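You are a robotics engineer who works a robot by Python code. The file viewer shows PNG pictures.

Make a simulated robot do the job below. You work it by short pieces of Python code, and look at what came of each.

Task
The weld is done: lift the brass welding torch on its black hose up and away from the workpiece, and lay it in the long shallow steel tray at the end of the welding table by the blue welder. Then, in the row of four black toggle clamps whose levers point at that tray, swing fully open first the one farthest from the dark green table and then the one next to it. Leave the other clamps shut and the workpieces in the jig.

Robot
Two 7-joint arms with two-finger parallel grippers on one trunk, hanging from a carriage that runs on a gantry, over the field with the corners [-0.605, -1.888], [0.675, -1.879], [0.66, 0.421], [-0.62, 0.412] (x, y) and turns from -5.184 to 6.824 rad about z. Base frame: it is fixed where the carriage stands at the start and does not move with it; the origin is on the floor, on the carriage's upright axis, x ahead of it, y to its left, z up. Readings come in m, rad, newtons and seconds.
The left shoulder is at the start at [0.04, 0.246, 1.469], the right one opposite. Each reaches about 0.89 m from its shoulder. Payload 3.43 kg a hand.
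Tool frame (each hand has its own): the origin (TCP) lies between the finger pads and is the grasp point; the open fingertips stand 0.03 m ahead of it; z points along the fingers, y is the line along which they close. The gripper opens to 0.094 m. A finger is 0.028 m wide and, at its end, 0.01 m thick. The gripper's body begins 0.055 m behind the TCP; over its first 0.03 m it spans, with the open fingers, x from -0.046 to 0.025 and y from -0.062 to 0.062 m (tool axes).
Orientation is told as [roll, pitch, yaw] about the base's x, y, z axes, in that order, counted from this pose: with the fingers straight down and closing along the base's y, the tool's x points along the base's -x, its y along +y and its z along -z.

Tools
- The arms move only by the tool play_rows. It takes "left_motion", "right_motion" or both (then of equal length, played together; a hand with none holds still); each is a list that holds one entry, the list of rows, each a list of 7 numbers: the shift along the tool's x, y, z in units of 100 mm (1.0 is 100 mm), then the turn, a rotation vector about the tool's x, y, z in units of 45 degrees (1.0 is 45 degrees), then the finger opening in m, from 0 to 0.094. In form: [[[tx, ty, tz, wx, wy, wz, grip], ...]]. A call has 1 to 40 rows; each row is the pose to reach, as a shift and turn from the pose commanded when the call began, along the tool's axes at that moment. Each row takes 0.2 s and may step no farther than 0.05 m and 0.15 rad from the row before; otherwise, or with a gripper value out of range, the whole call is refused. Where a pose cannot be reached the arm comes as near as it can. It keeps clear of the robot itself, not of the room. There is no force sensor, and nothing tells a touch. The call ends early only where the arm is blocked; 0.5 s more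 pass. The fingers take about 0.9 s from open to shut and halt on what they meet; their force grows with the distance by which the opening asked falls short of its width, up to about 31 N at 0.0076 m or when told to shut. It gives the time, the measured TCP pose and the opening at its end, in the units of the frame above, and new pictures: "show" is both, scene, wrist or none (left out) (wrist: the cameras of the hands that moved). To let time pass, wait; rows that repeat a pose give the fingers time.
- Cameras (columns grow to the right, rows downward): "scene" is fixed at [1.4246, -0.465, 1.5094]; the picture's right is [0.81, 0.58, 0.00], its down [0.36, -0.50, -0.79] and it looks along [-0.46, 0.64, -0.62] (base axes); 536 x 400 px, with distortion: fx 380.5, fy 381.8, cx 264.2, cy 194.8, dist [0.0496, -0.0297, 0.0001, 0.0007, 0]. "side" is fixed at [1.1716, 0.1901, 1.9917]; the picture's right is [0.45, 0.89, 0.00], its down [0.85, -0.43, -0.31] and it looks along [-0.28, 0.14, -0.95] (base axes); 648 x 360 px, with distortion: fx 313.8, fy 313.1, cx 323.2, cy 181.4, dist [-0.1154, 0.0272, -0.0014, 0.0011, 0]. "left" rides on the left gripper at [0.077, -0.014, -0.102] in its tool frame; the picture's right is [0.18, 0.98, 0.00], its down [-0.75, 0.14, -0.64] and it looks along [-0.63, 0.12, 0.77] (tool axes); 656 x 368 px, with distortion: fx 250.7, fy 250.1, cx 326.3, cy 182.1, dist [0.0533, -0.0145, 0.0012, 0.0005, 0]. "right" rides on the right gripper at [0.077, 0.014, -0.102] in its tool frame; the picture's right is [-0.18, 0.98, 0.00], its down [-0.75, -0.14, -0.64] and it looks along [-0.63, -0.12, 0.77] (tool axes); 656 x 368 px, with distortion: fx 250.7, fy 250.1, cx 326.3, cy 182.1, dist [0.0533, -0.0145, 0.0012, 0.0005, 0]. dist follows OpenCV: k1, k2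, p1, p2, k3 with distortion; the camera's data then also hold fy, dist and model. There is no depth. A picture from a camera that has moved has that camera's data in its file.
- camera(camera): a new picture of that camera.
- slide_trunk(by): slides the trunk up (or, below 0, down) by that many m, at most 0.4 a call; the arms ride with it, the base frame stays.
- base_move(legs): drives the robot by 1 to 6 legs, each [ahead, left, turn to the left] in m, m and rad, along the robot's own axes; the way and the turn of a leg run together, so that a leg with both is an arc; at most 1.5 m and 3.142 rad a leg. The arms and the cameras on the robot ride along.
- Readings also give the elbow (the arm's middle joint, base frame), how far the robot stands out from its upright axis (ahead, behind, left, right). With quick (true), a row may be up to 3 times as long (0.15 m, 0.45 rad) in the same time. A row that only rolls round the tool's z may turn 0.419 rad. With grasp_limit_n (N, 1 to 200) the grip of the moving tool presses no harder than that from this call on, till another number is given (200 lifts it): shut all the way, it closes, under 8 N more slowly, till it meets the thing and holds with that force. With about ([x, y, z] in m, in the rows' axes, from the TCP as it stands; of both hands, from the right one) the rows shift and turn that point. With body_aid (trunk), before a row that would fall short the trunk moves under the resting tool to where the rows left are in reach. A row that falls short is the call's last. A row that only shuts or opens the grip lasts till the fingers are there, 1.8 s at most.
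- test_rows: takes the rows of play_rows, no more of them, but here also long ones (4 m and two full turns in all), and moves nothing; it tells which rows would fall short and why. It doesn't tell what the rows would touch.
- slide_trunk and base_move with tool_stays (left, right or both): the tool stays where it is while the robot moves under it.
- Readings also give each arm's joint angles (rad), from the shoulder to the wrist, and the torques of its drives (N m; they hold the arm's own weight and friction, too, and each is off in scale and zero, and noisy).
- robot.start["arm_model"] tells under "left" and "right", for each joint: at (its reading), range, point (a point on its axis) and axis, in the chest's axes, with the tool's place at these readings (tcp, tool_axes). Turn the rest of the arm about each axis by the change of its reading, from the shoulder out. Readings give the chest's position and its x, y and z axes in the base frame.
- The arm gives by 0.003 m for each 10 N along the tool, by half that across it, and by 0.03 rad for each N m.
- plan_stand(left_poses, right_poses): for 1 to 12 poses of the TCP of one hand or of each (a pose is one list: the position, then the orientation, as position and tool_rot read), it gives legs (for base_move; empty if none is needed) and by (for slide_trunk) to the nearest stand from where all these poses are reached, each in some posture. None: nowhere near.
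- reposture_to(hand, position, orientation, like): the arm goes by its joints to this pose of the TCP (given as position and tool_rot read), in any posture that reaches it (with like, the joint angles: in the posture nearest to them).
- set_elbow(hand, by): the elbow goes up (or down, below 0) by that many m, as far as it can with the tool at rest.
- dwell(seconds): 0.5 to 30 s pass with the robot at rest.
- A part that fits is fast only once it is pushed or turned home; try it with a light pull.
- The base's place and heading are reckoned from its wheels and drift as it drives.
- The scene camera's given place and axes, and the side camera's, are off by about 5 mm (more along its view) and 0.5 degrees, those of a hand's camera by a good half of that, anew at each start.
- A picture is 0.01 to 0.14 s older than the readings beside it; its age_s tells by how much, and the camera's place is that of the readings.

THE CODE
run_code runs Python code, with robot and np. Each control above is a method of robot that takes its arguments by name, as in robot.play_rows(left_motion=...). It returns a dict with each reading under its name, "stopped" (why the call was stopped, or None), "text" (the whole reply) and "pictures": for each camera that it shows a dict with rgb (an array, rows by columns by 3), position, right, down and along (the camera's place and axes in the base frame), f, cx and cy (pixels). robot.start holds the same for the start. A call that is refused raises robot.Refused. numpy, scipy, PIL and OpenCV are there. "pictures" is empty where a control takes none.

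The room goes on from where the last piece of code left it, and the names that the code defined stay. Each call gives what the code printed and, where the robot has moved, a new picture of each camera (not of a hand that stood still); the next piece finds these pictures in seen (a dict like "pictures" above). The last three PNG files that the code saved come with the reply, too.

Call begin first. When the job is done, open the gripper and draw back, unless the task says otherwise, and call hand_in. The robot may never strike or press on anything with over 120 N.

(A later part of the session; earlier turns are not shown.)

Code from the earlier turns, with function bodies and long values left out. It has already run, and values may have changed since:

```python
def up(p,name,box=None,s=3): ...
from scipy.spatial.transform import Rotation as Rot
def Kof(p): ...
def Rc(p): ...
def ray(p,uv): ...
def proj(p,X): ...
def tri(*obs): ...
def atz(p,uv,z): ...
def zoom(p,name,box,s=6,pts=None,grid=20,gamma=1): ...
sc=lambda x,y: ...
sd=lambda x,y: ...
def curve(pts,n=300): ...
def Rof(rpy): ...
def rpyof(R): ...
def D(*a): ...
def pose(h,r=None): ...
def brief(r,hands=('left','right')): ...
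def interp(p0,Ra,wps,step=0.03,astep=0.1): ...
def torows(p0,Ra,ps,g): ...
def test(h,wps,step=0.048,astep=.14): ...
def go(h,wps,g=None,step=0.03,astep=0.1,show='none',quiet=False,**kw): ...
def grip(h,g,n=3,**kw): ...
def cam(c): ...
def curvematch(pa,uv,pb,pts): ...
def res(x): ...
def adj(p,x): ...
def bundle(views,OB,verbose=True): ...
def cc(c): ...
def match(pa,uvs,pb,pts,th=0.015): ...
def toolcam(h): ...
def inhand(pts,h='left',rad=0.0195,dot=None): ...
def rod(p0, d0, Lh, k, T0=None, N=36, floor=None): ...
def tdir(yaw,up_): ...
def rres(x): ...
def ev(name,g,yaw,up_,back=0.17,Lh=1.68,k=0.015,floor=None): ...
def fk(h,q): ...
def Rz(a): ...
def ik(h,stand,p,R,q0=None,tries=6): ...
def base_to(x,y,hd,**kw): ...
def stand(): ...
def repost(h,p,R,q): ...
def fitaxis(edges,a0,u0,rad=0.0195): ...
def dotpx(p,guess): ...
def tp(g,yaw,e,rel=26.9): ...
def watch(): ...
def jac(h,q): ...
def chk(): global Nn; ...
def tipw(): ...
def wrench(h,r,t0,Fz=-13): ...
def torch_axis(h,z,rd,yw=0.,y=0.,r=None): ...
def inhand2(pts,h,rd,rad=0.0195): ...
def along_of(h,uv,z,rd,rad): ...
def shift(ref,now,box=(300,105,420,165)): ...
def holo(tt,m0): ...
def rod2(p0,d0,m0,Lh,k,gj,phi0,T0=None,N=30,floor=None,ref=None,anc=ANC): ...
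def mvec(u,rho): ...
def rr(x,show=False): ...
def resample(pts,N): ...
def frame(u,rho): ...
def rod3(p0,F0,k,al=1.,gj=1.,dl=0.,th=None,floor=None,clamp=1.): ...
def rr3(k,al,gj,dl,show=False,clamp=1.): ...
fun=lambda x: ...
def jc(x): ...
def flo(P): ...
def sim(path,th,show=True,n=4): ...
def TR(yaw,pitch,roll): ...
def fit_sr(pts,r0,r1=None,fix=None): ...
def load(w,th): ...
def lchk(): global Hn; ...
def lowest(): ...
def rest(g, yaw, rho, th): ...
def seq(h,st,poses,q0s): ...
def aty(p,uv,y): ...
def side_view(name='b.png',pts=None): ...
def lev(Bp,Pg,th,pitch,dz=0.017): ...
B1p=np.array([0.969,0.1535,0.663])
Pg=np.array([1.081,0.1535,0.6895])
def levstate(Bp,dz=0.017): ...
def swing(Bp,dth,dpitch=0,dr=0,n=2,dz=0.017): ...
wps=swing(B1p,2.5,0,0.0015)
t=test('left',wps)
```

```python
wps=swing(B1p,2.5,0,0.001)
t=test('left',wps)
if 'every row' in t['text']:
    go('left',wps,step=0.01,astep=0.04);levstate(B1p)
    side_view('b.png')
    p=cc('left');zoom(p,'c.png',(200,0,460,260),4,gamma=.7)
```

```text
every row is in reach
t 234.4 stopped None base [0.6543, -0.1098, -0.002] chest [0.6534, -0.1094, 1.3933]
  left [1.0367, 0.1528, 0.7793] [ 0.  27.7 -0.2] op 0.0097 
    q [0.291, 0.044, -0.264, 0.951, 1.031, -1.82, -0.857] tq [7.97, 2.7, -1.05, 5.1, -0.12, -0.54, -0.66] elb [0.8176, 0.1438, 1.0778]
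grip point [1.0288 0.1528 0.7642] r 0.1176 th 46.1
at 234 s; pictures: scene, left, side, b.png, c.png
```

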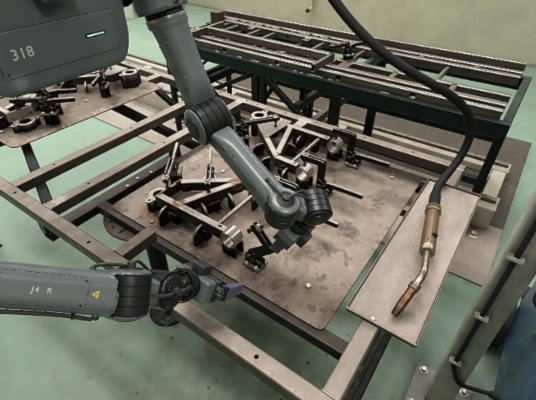

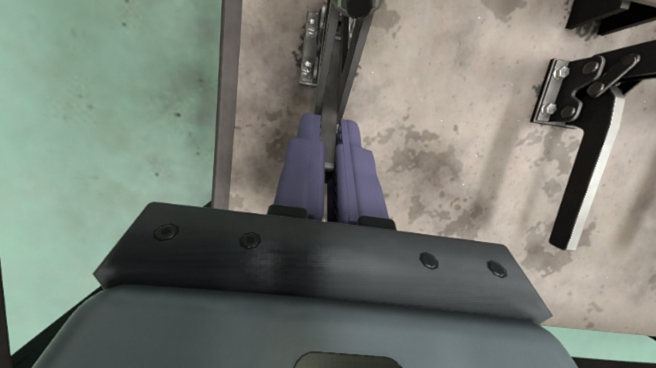

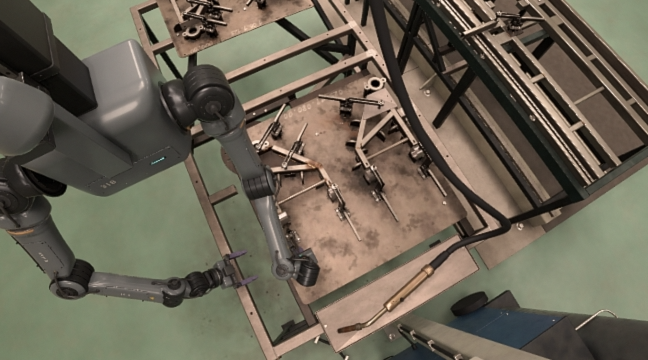

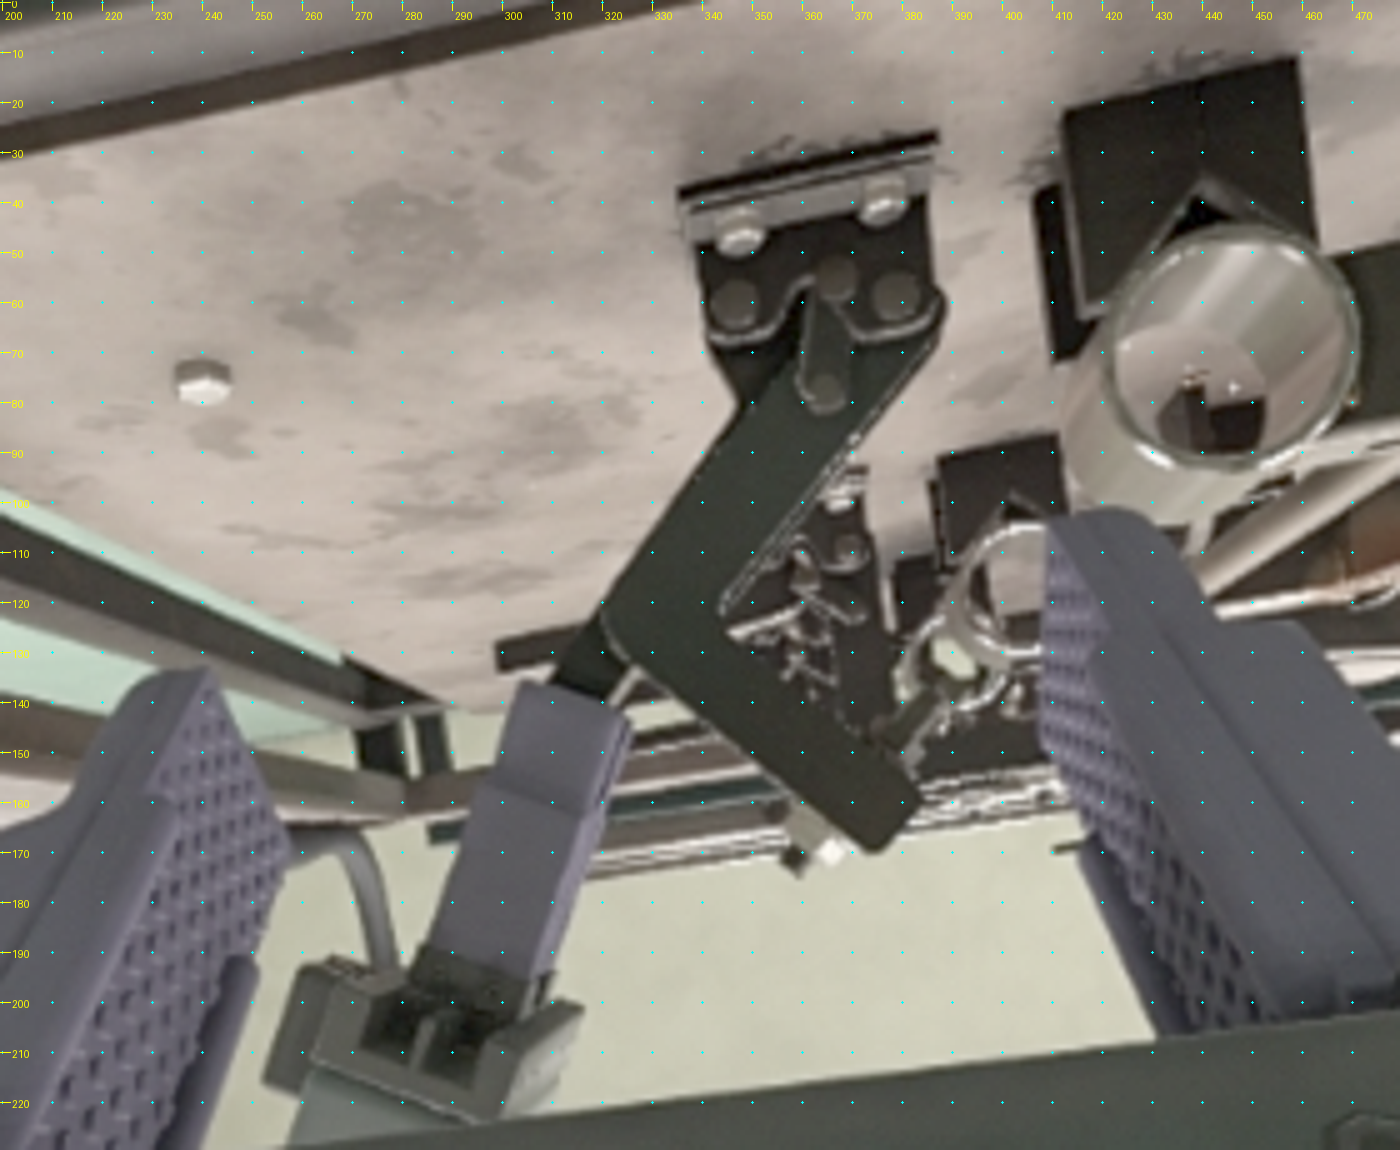

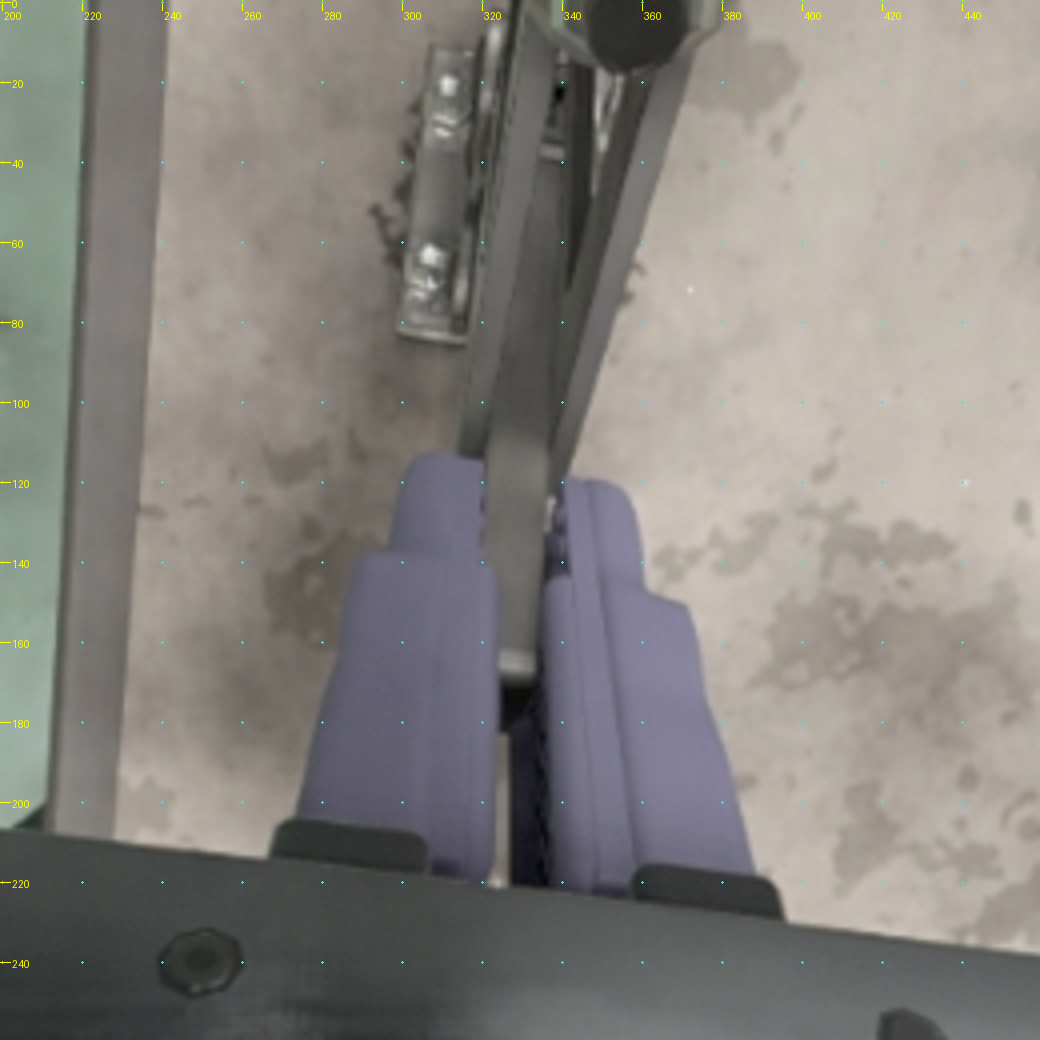

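```python
wps=swing(B1p,2.5,0,0.001)
t=test('left',wps)
if 'every row' in t['text']:
    go('left',wps,step=0.01,astep=0.04);levstate(B1p)
    side_view('b.png')
    p=cc('left');zoom(p,'c.png',(200,0,460,260),4,gamma=.7)
```

```text
every row is in reach
t 235.1 stopped None base [0.6543, -0.1098, -0.002] chest [0.6535, -0.1094, 1.3933]
  left [1.0332, 0.1536, 0.7815] [ 0.  27.7 -0.3] op 0.0097 
    q [0.278, 0.056, -0.283, 0.977, 1.042, -1.843, -0.857] tq [7.62, 2.79, -1.01, 5.1, -0.16, -0.54, -0.58] elb [0.8157, 0.1484, 1.079]
grip point [1.0253 0.1536 0.7664] r 0.1178 th 48.1
at 235 s; pictures: scene, left, side, b.png, c.png
```

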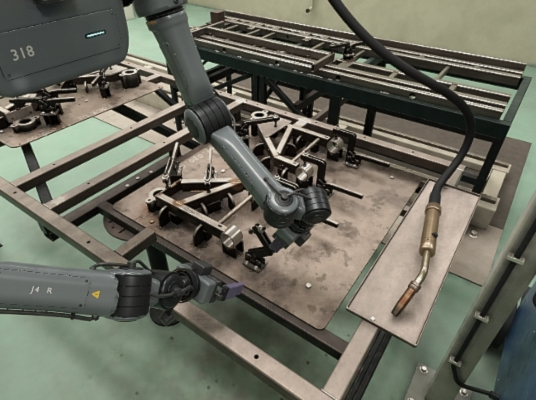

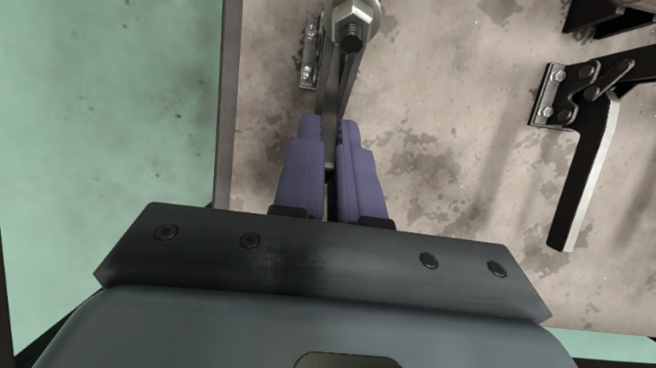

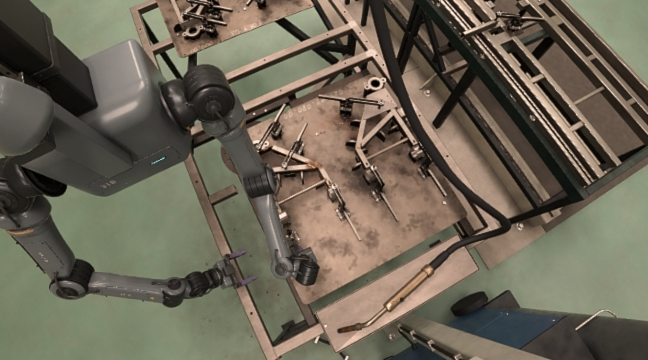

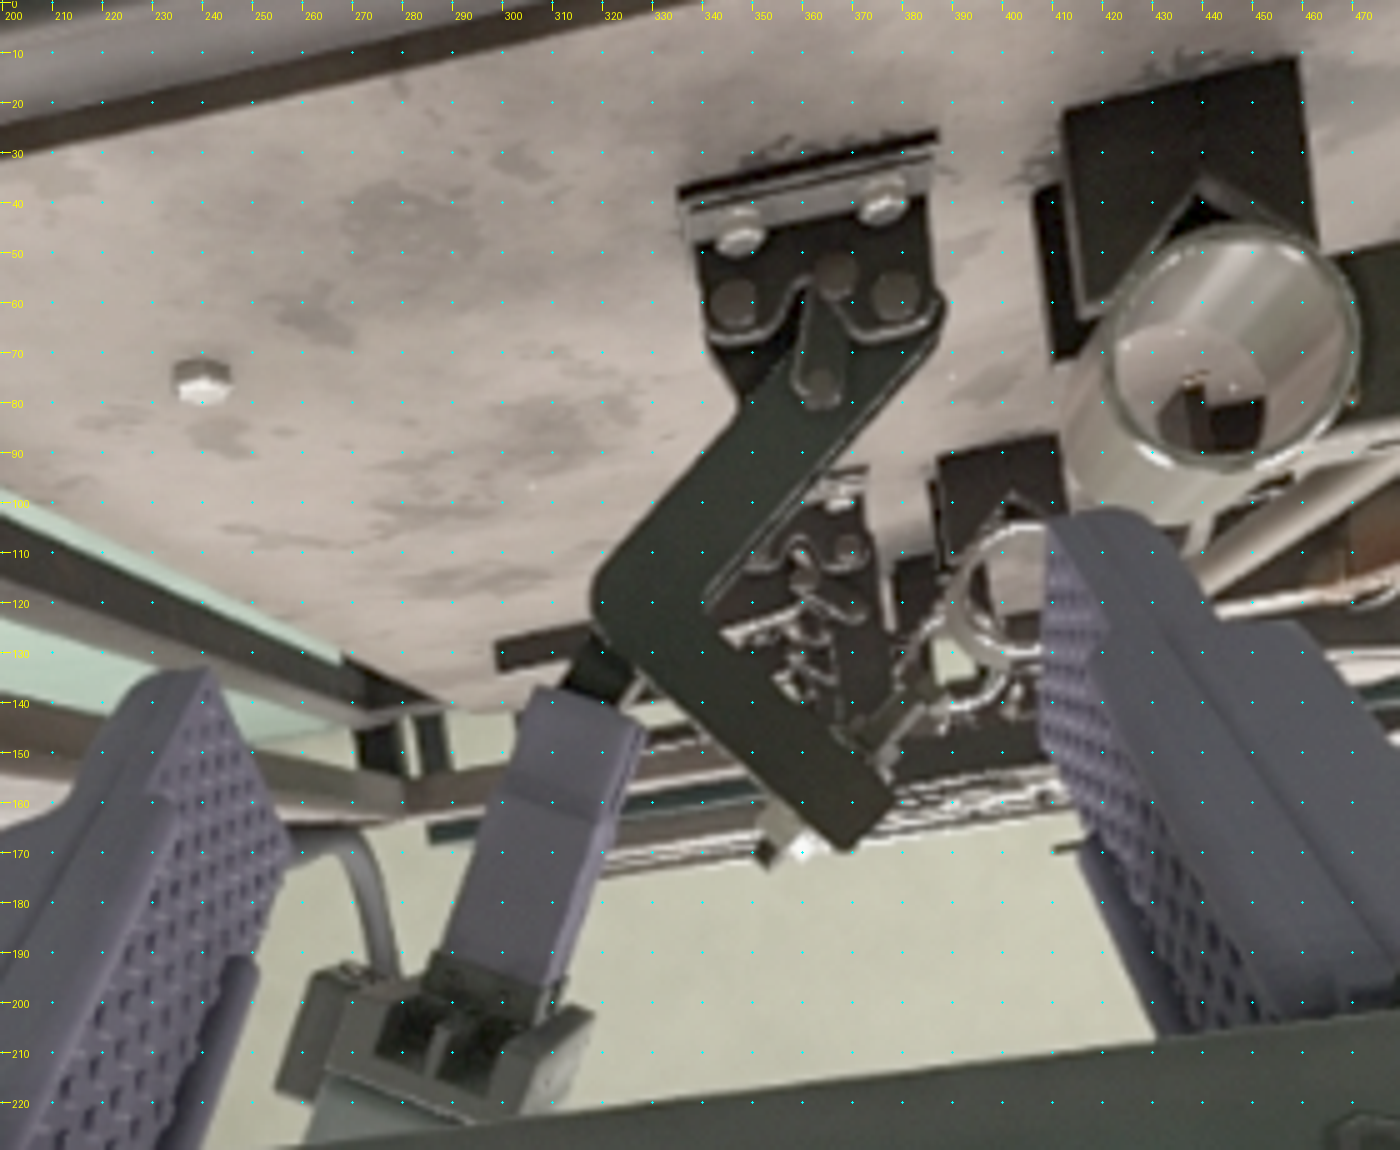

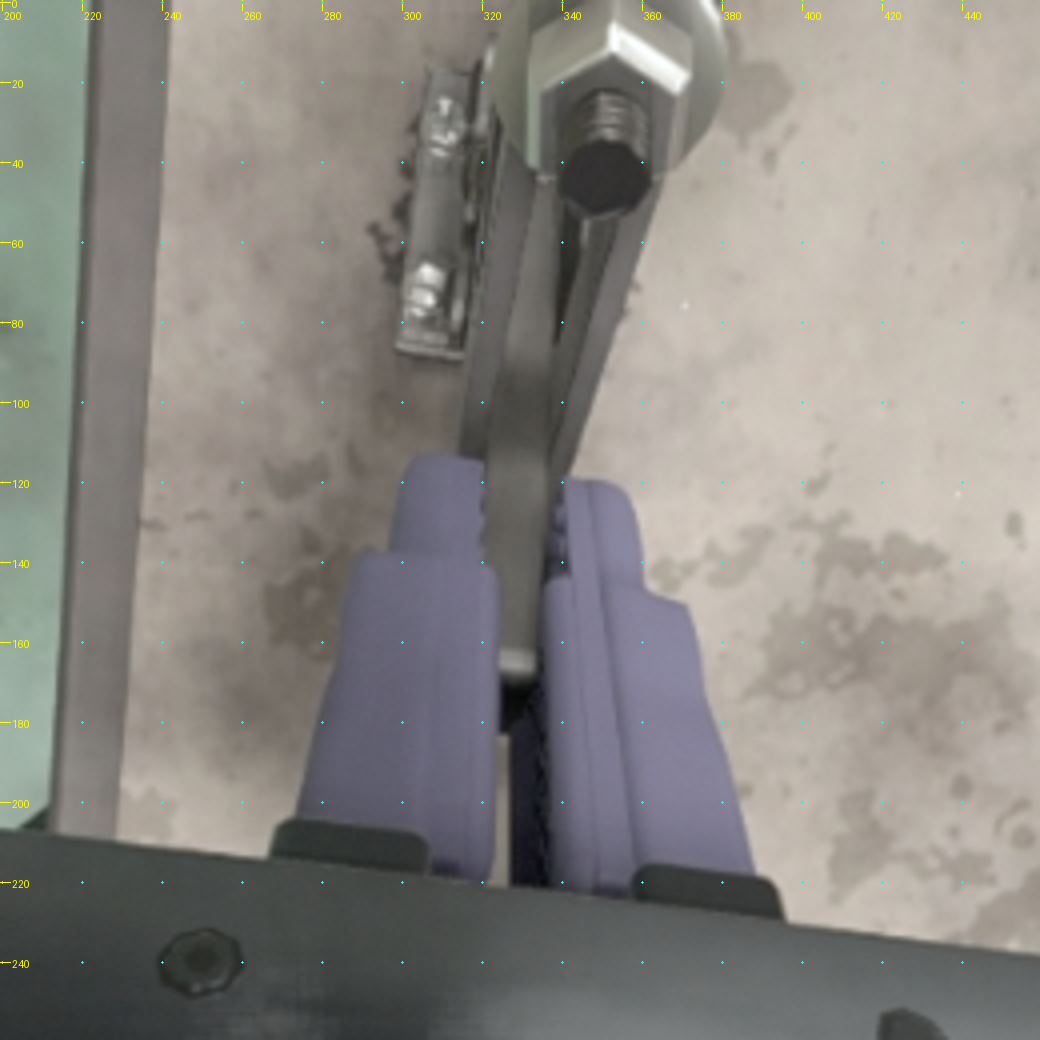

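```python
wps=swing(B1p,2.5,0,0.0005)
t=test('left',wps)
if 'every row' in t['text']:
    go('left',wps,step=0.01,astep=0.04);levstate(B1p)
    side_view('b.png')
    p=cc('left');zoom(p,'c.png',(200,0,460,260),4,gamma=.7)
```

```text
every row is in reach
t 236.2 stopped None base [0.6543, -0.1098, -0.002] chest [0.6543, -0.1092, 1.3954]
  left [1.0282, 0.1538, 0.7855] [ 0.  27.7 -0.3] op 0.0097 
    q [0.288, 0.068, -0.333, 0.96, 1.168, -1.873, -0.955] tq [7.87, 3.16, -0.95, 5.19, -0.16, -0.28, -0.56] elb [0.8171, 0.1508, 1.0795]
grip point [1.0203 0.1538 0.7704] r 0.1191 th 51.2
at 236 s; pictures: scene, left, side, b.png, c.png
```

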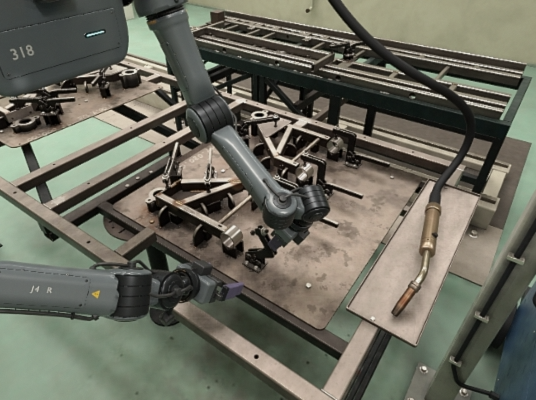

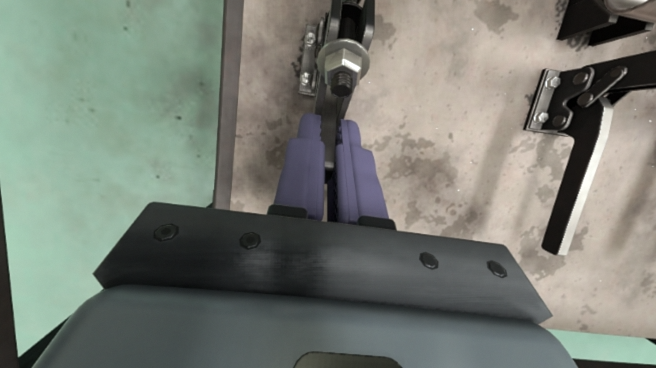

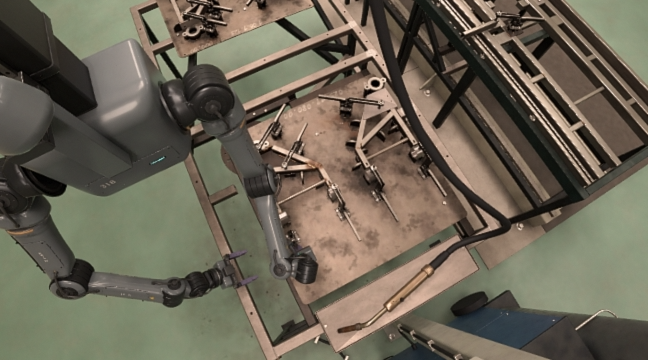

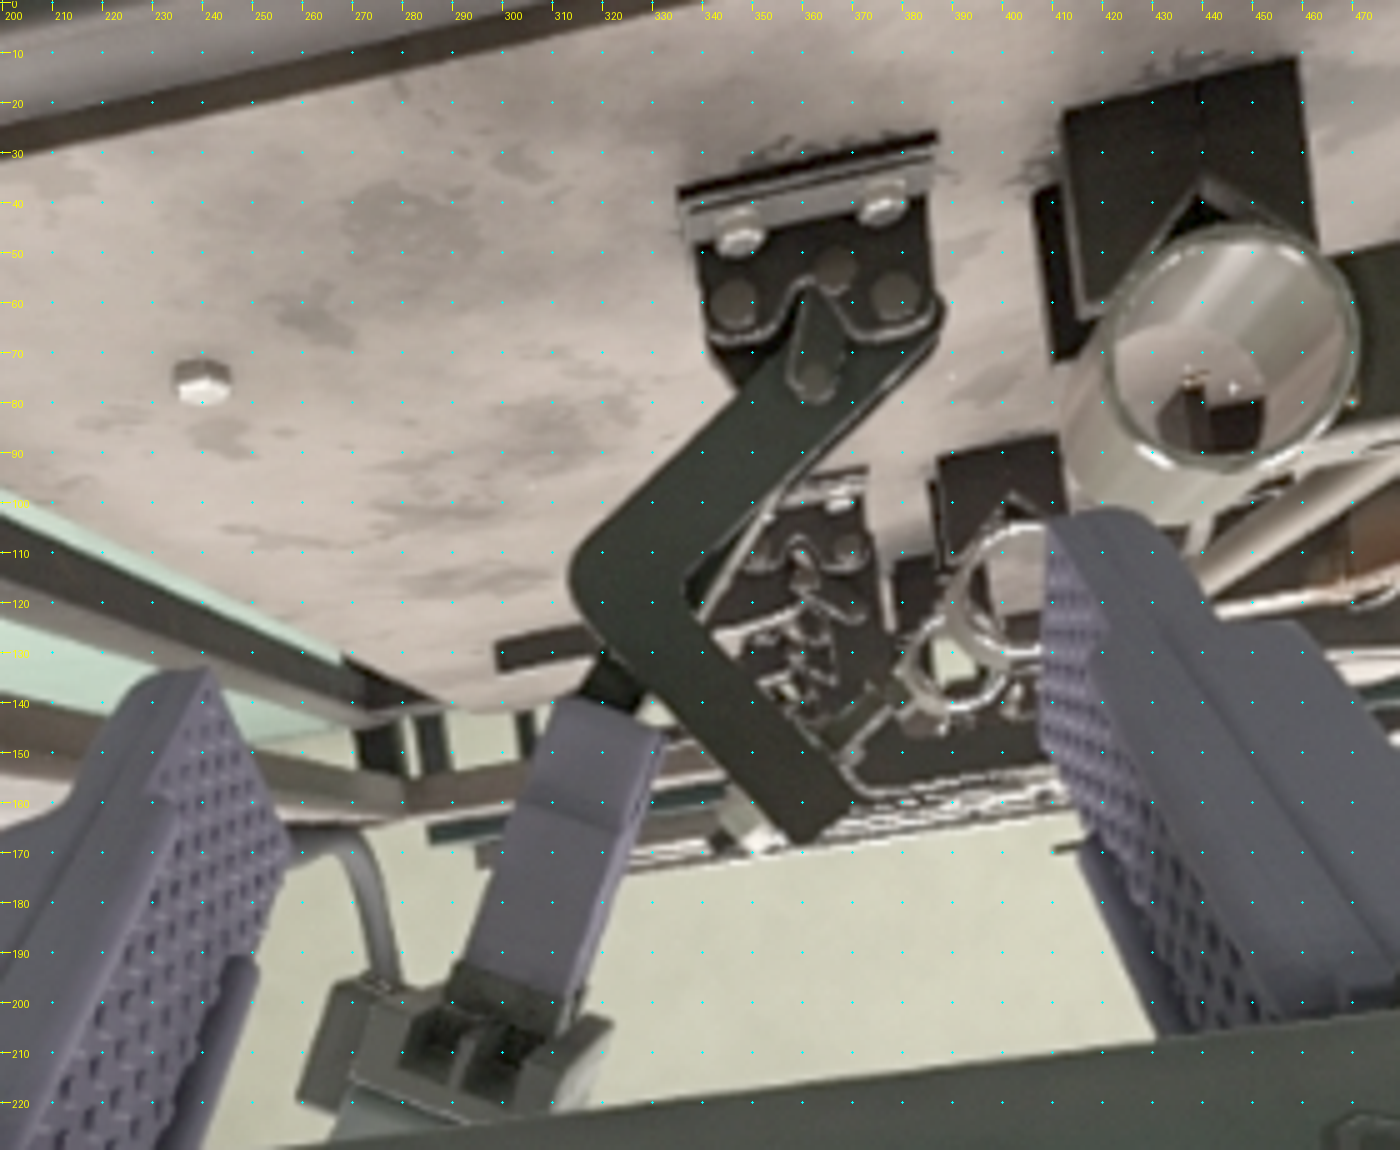

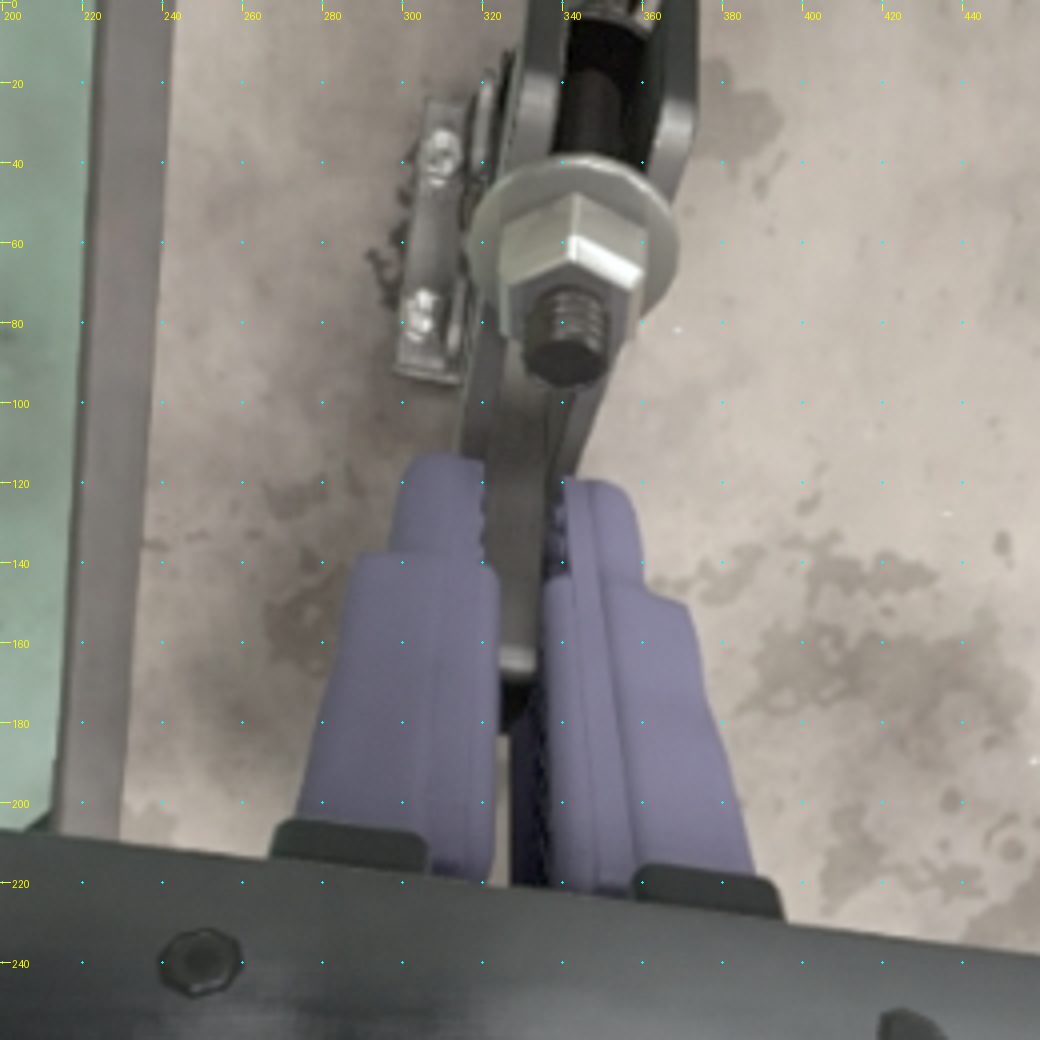

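```python
p,R=pose('left')
go('left',[(p+0.002*np.array([1,0,0.3]),R)],step=0.01,quiet=True)
grip('left',0.022,3)
side_view('a.png')
p,R=pose('left')
go('left',[(p+R@np.array([-0.005,0,-0.012]),R)],step=0.006)
side_view('b.png')
p=cc('left');zoom(p,'c.png',(200,0,460,260),4,gamma=.7)
```

```text
t 237.6 stopped None base [0.6543, -0.1098, -0.002] chest [0.6529, -0.1094, 1.3958]
  left [1.0253, 0.1543, 0.7845] [-0.2 28.5 -1.2] op 0.0216 
    q [0.293, 0.07, -0.342, 0.948, 1.155, -1.878, -0.958] tq [11.47, 1.52, -0.31, 6.75, 0.19, 0.04, -0.1] elb [0.8184, 0.1519, 1.0796]
t 239.0 stopped None base [0.6543, -0.1098, -0.002] chest [0.653, -0.1091, 1.3961]
  left [1.0359, 0.1554, 0.7923] [-0.1 28.5 -1.2] op 0.0218 
    q [0.36, 0.07, -0.391, 0.866, 1.274, -1.913, -1.063] tq [12.08, -0.94, -0.26, 6.91, 0.21, -0.08, -0.12] elb [0.8392, 0.1505, 1.0888]
at 239 s; pictures: scene, left, side, a.png, b.png, c.png
```

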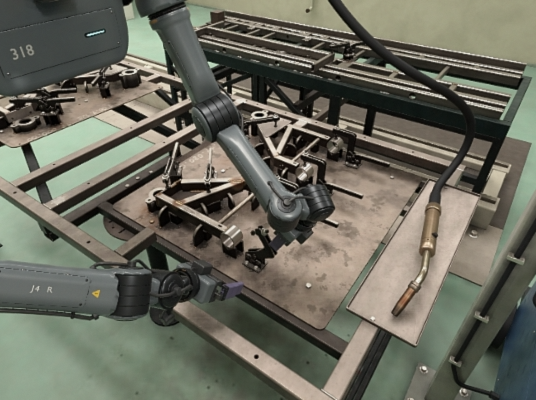

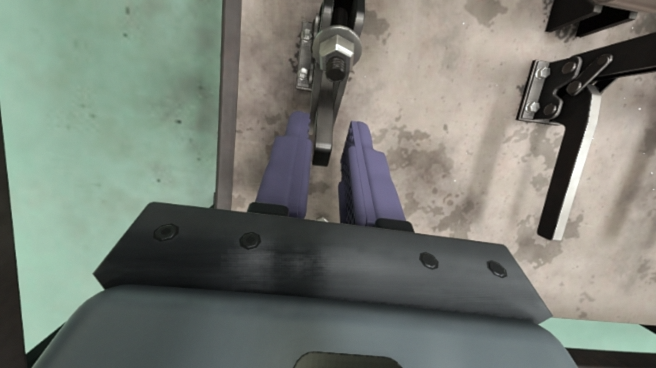

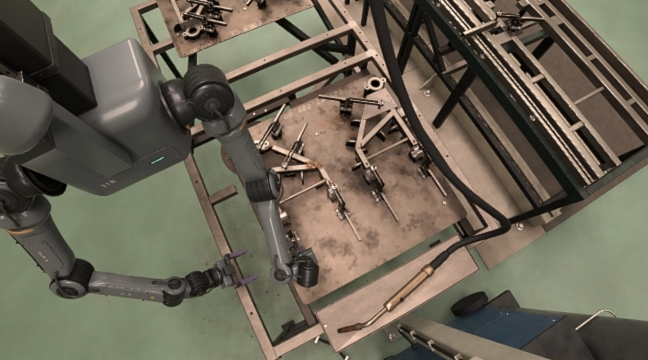

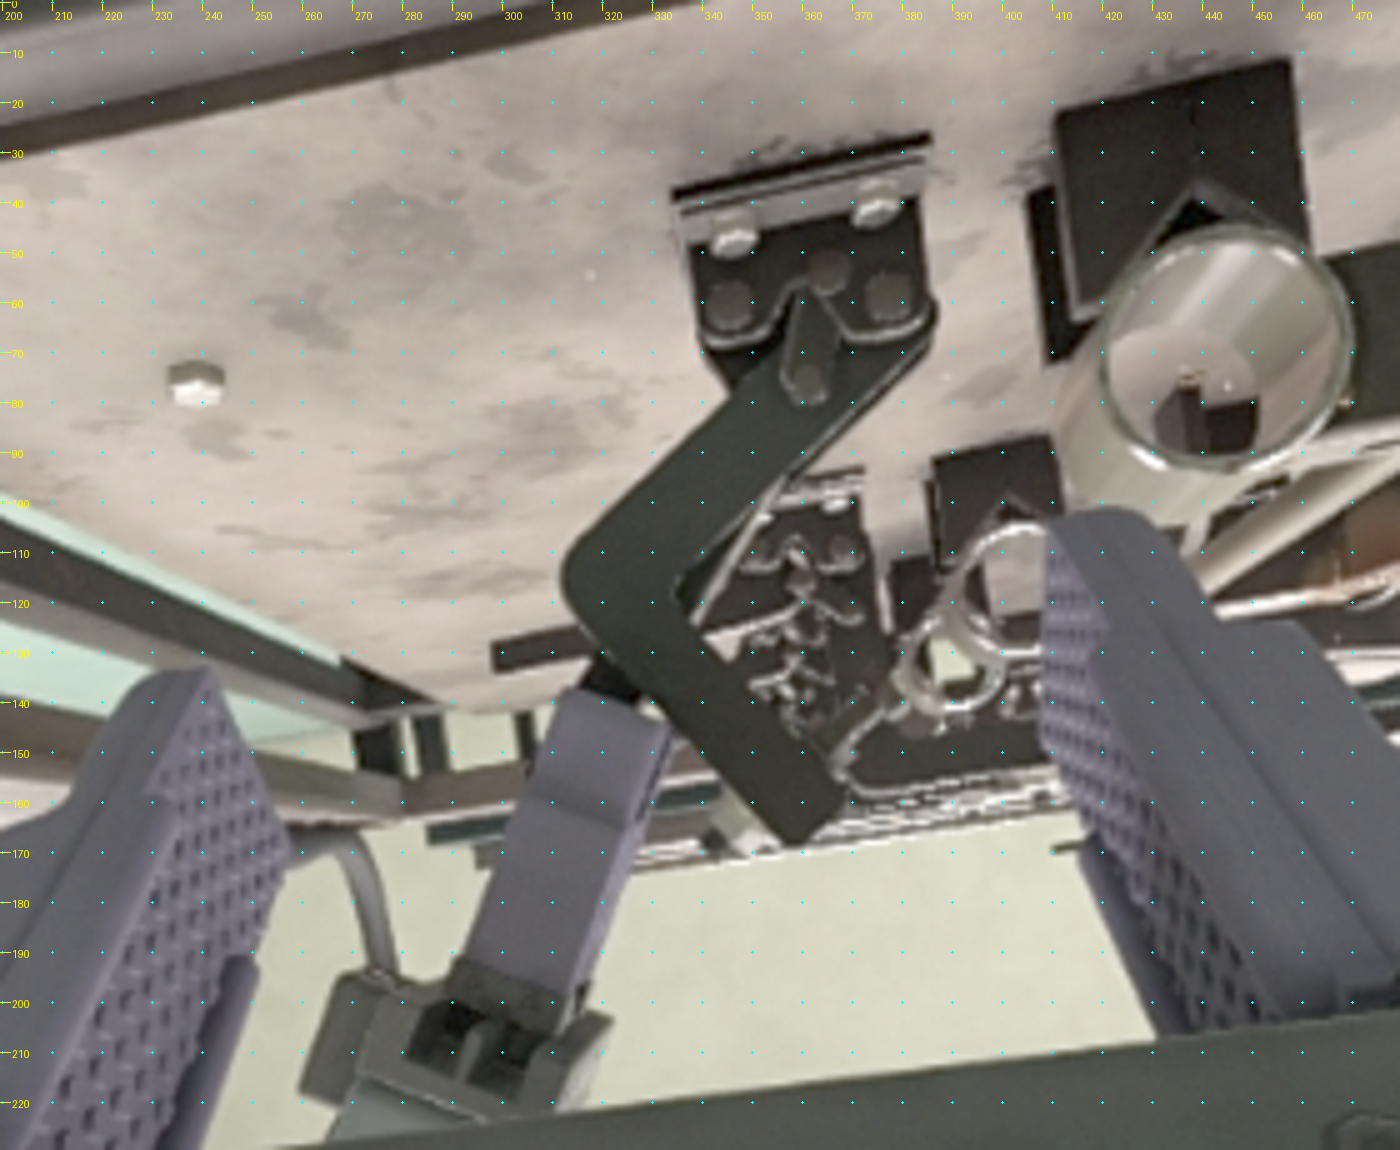

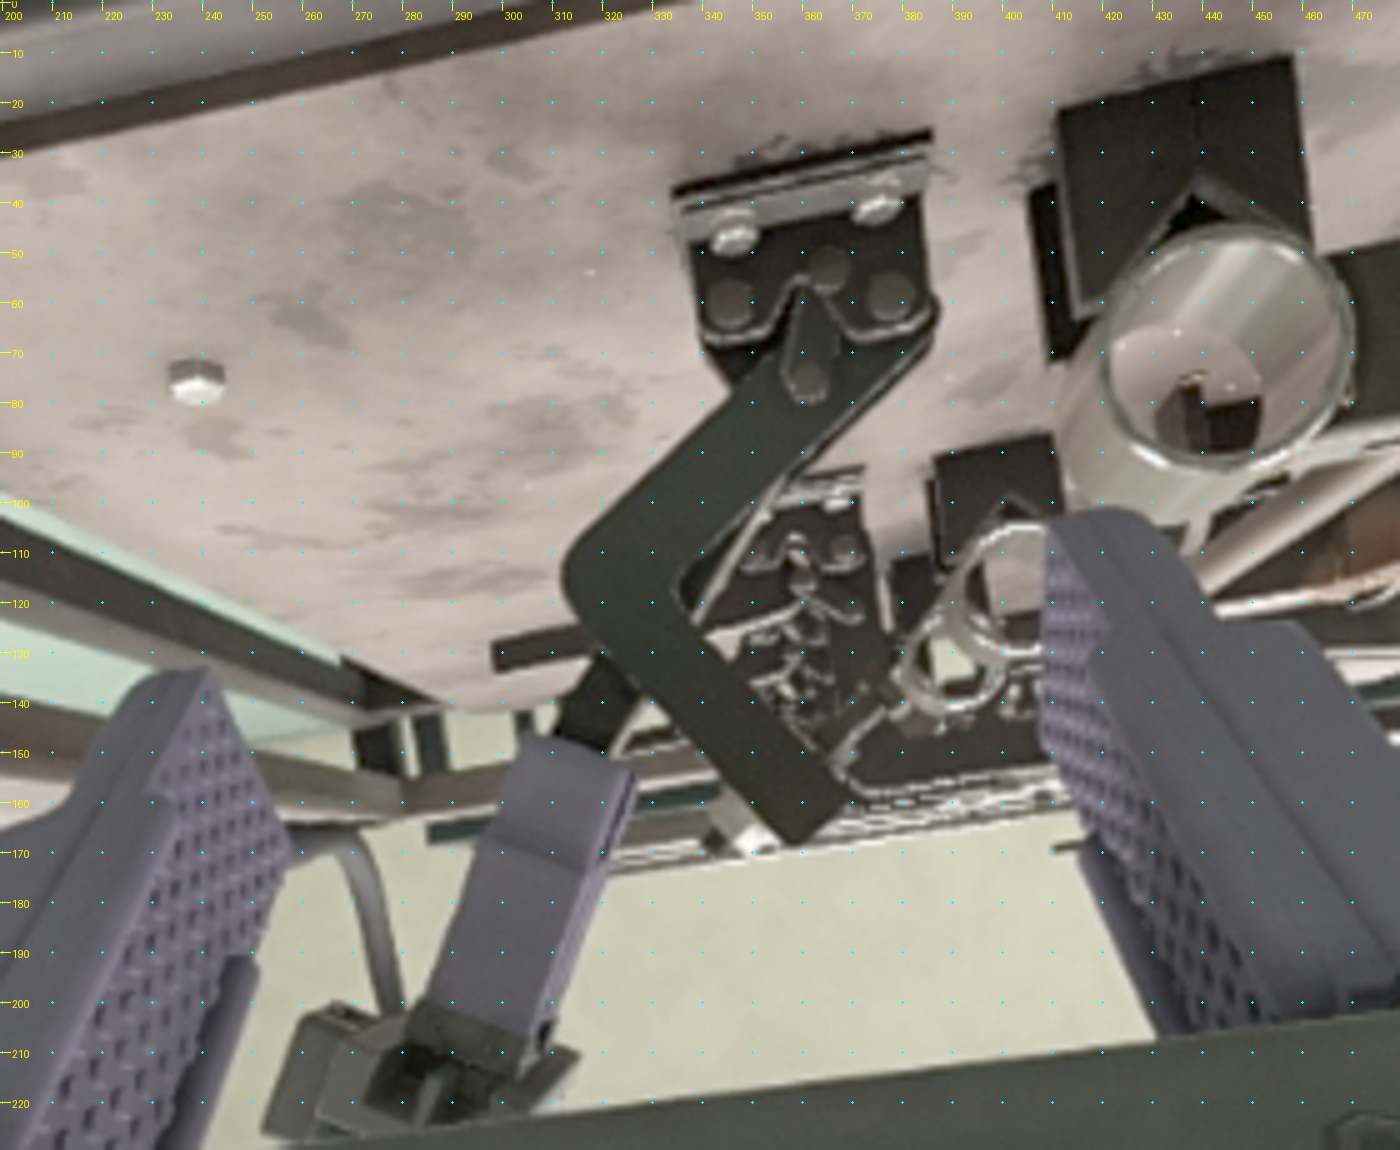

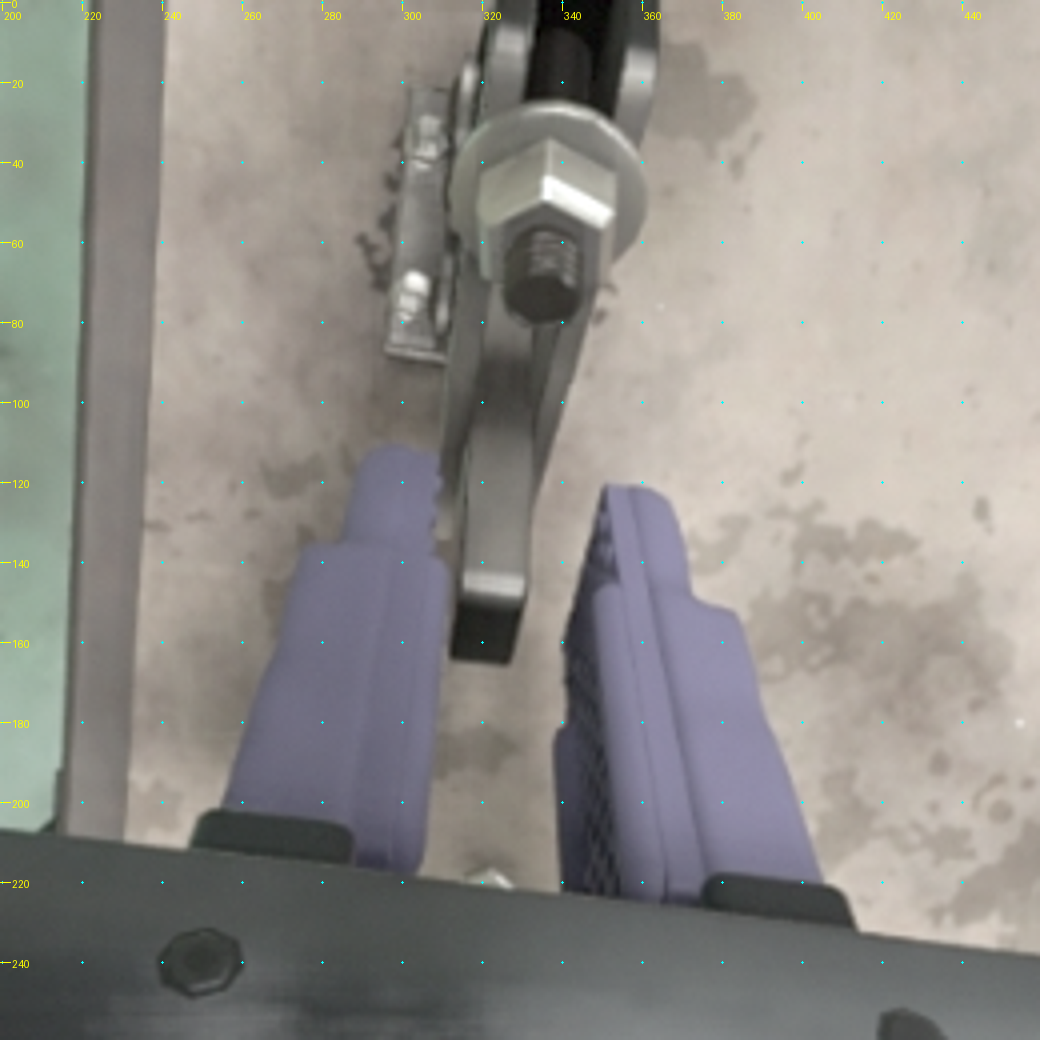

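```python
r=robot.slide_trunk(by=0.04,tool_stays='both');brief(r,('left',))
p,R=pose('left')
p1=p+R@np.array([-0.002,0,0.0]);p1[1]=0.1528
go('left',[(p1,D(0,30,0))],step=0.006)
grip('left',0.0,2)
levstate(B1p,0.023)
side_view('a.png')
wps=swing(B1p,2.5,0,0.0,dz=0.023)
t=test('left',wps)
if 'every row' in t['text']:
    go('left',wps,step=0.01,astep=0.04);levstate(B1p,0.023)
    side_view('b.png')
    p=cc('left');zoom(p,'c.png',(200,0,460,260),4,gamma=.7)
```

```text
t 240.3 stopped None base [0.6543, -0.1098, -0.002] chest [0.6532, -0.1093, 1.4342]
  left [1.0358, 0.1553, 0.7924] [-0.1 28.6 -1.4] op 0.0218 
    q [0.4, -0.054, -0.101, 0.689, 1.098, -1.611, -1.012] tq [11.81, -0.73, -1.75, 7.1, 0.46, -0.21, -0.09] elb [0.855, 0.1157, 1.1331]
t 241.0 stopped None base [0.6543, -0.1098, -0.002] chest [0.6532, -0.1092, 1.4343]
  left [1.0399, 0.1521, 0.7922] [ 0.2 30.  -0.1] op 0.0218 
    q [0.433, -0.061, -0.086, 0.632, 1.068, -1.606, -0.972] tq [12.22, -2.07, -1.74, 7.15, 0.44, -0.24, -0.11] elb [0.8608, 0.1153, 1.1395]
t 242.2 stopped None base [0.6543, -0.1098, -0.002] chest [0.6531, -0.1089, 1.4343]
  left [1.0394, 0.1533, 0.7926] [ 0.2 29.9  0.5] op 0.0095 
    q [0.431, -0.061, -0.079, 0.634, 1.068, -1.606, -0.967] tq [12.68, -4.03, -1.92, 7.0, 0.31, -0.46, -0.05] elb [0.8608, 0.1153, 1.1395]
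grip point [1.0279 0.1533 0.7727] r 0.1245 th 48.4
every row is in reach
t 242.9 stopped None base [0.6543, -0.1098, -0.002] chest [0.6532, -0.109, 1.4342]
  left [1.0353, 0.1529, 0.7932] [ 0.1 29.   0.3] op 0.0095 
    q [0.405, -0.056, -0.098, 0.682, 1.108, -1.62, -0.998] tq [12.27, -3.58, -1.78, 6.73, 0.46, -0.97, -0.04] elb [0.8537, 0.1154, 1.1325]
grip point [1.0242 0.1529 0.7731] r 0.1231 th 50.1
at 243 s; pictures: scene, left, side, a.png, b.png, c.png
```

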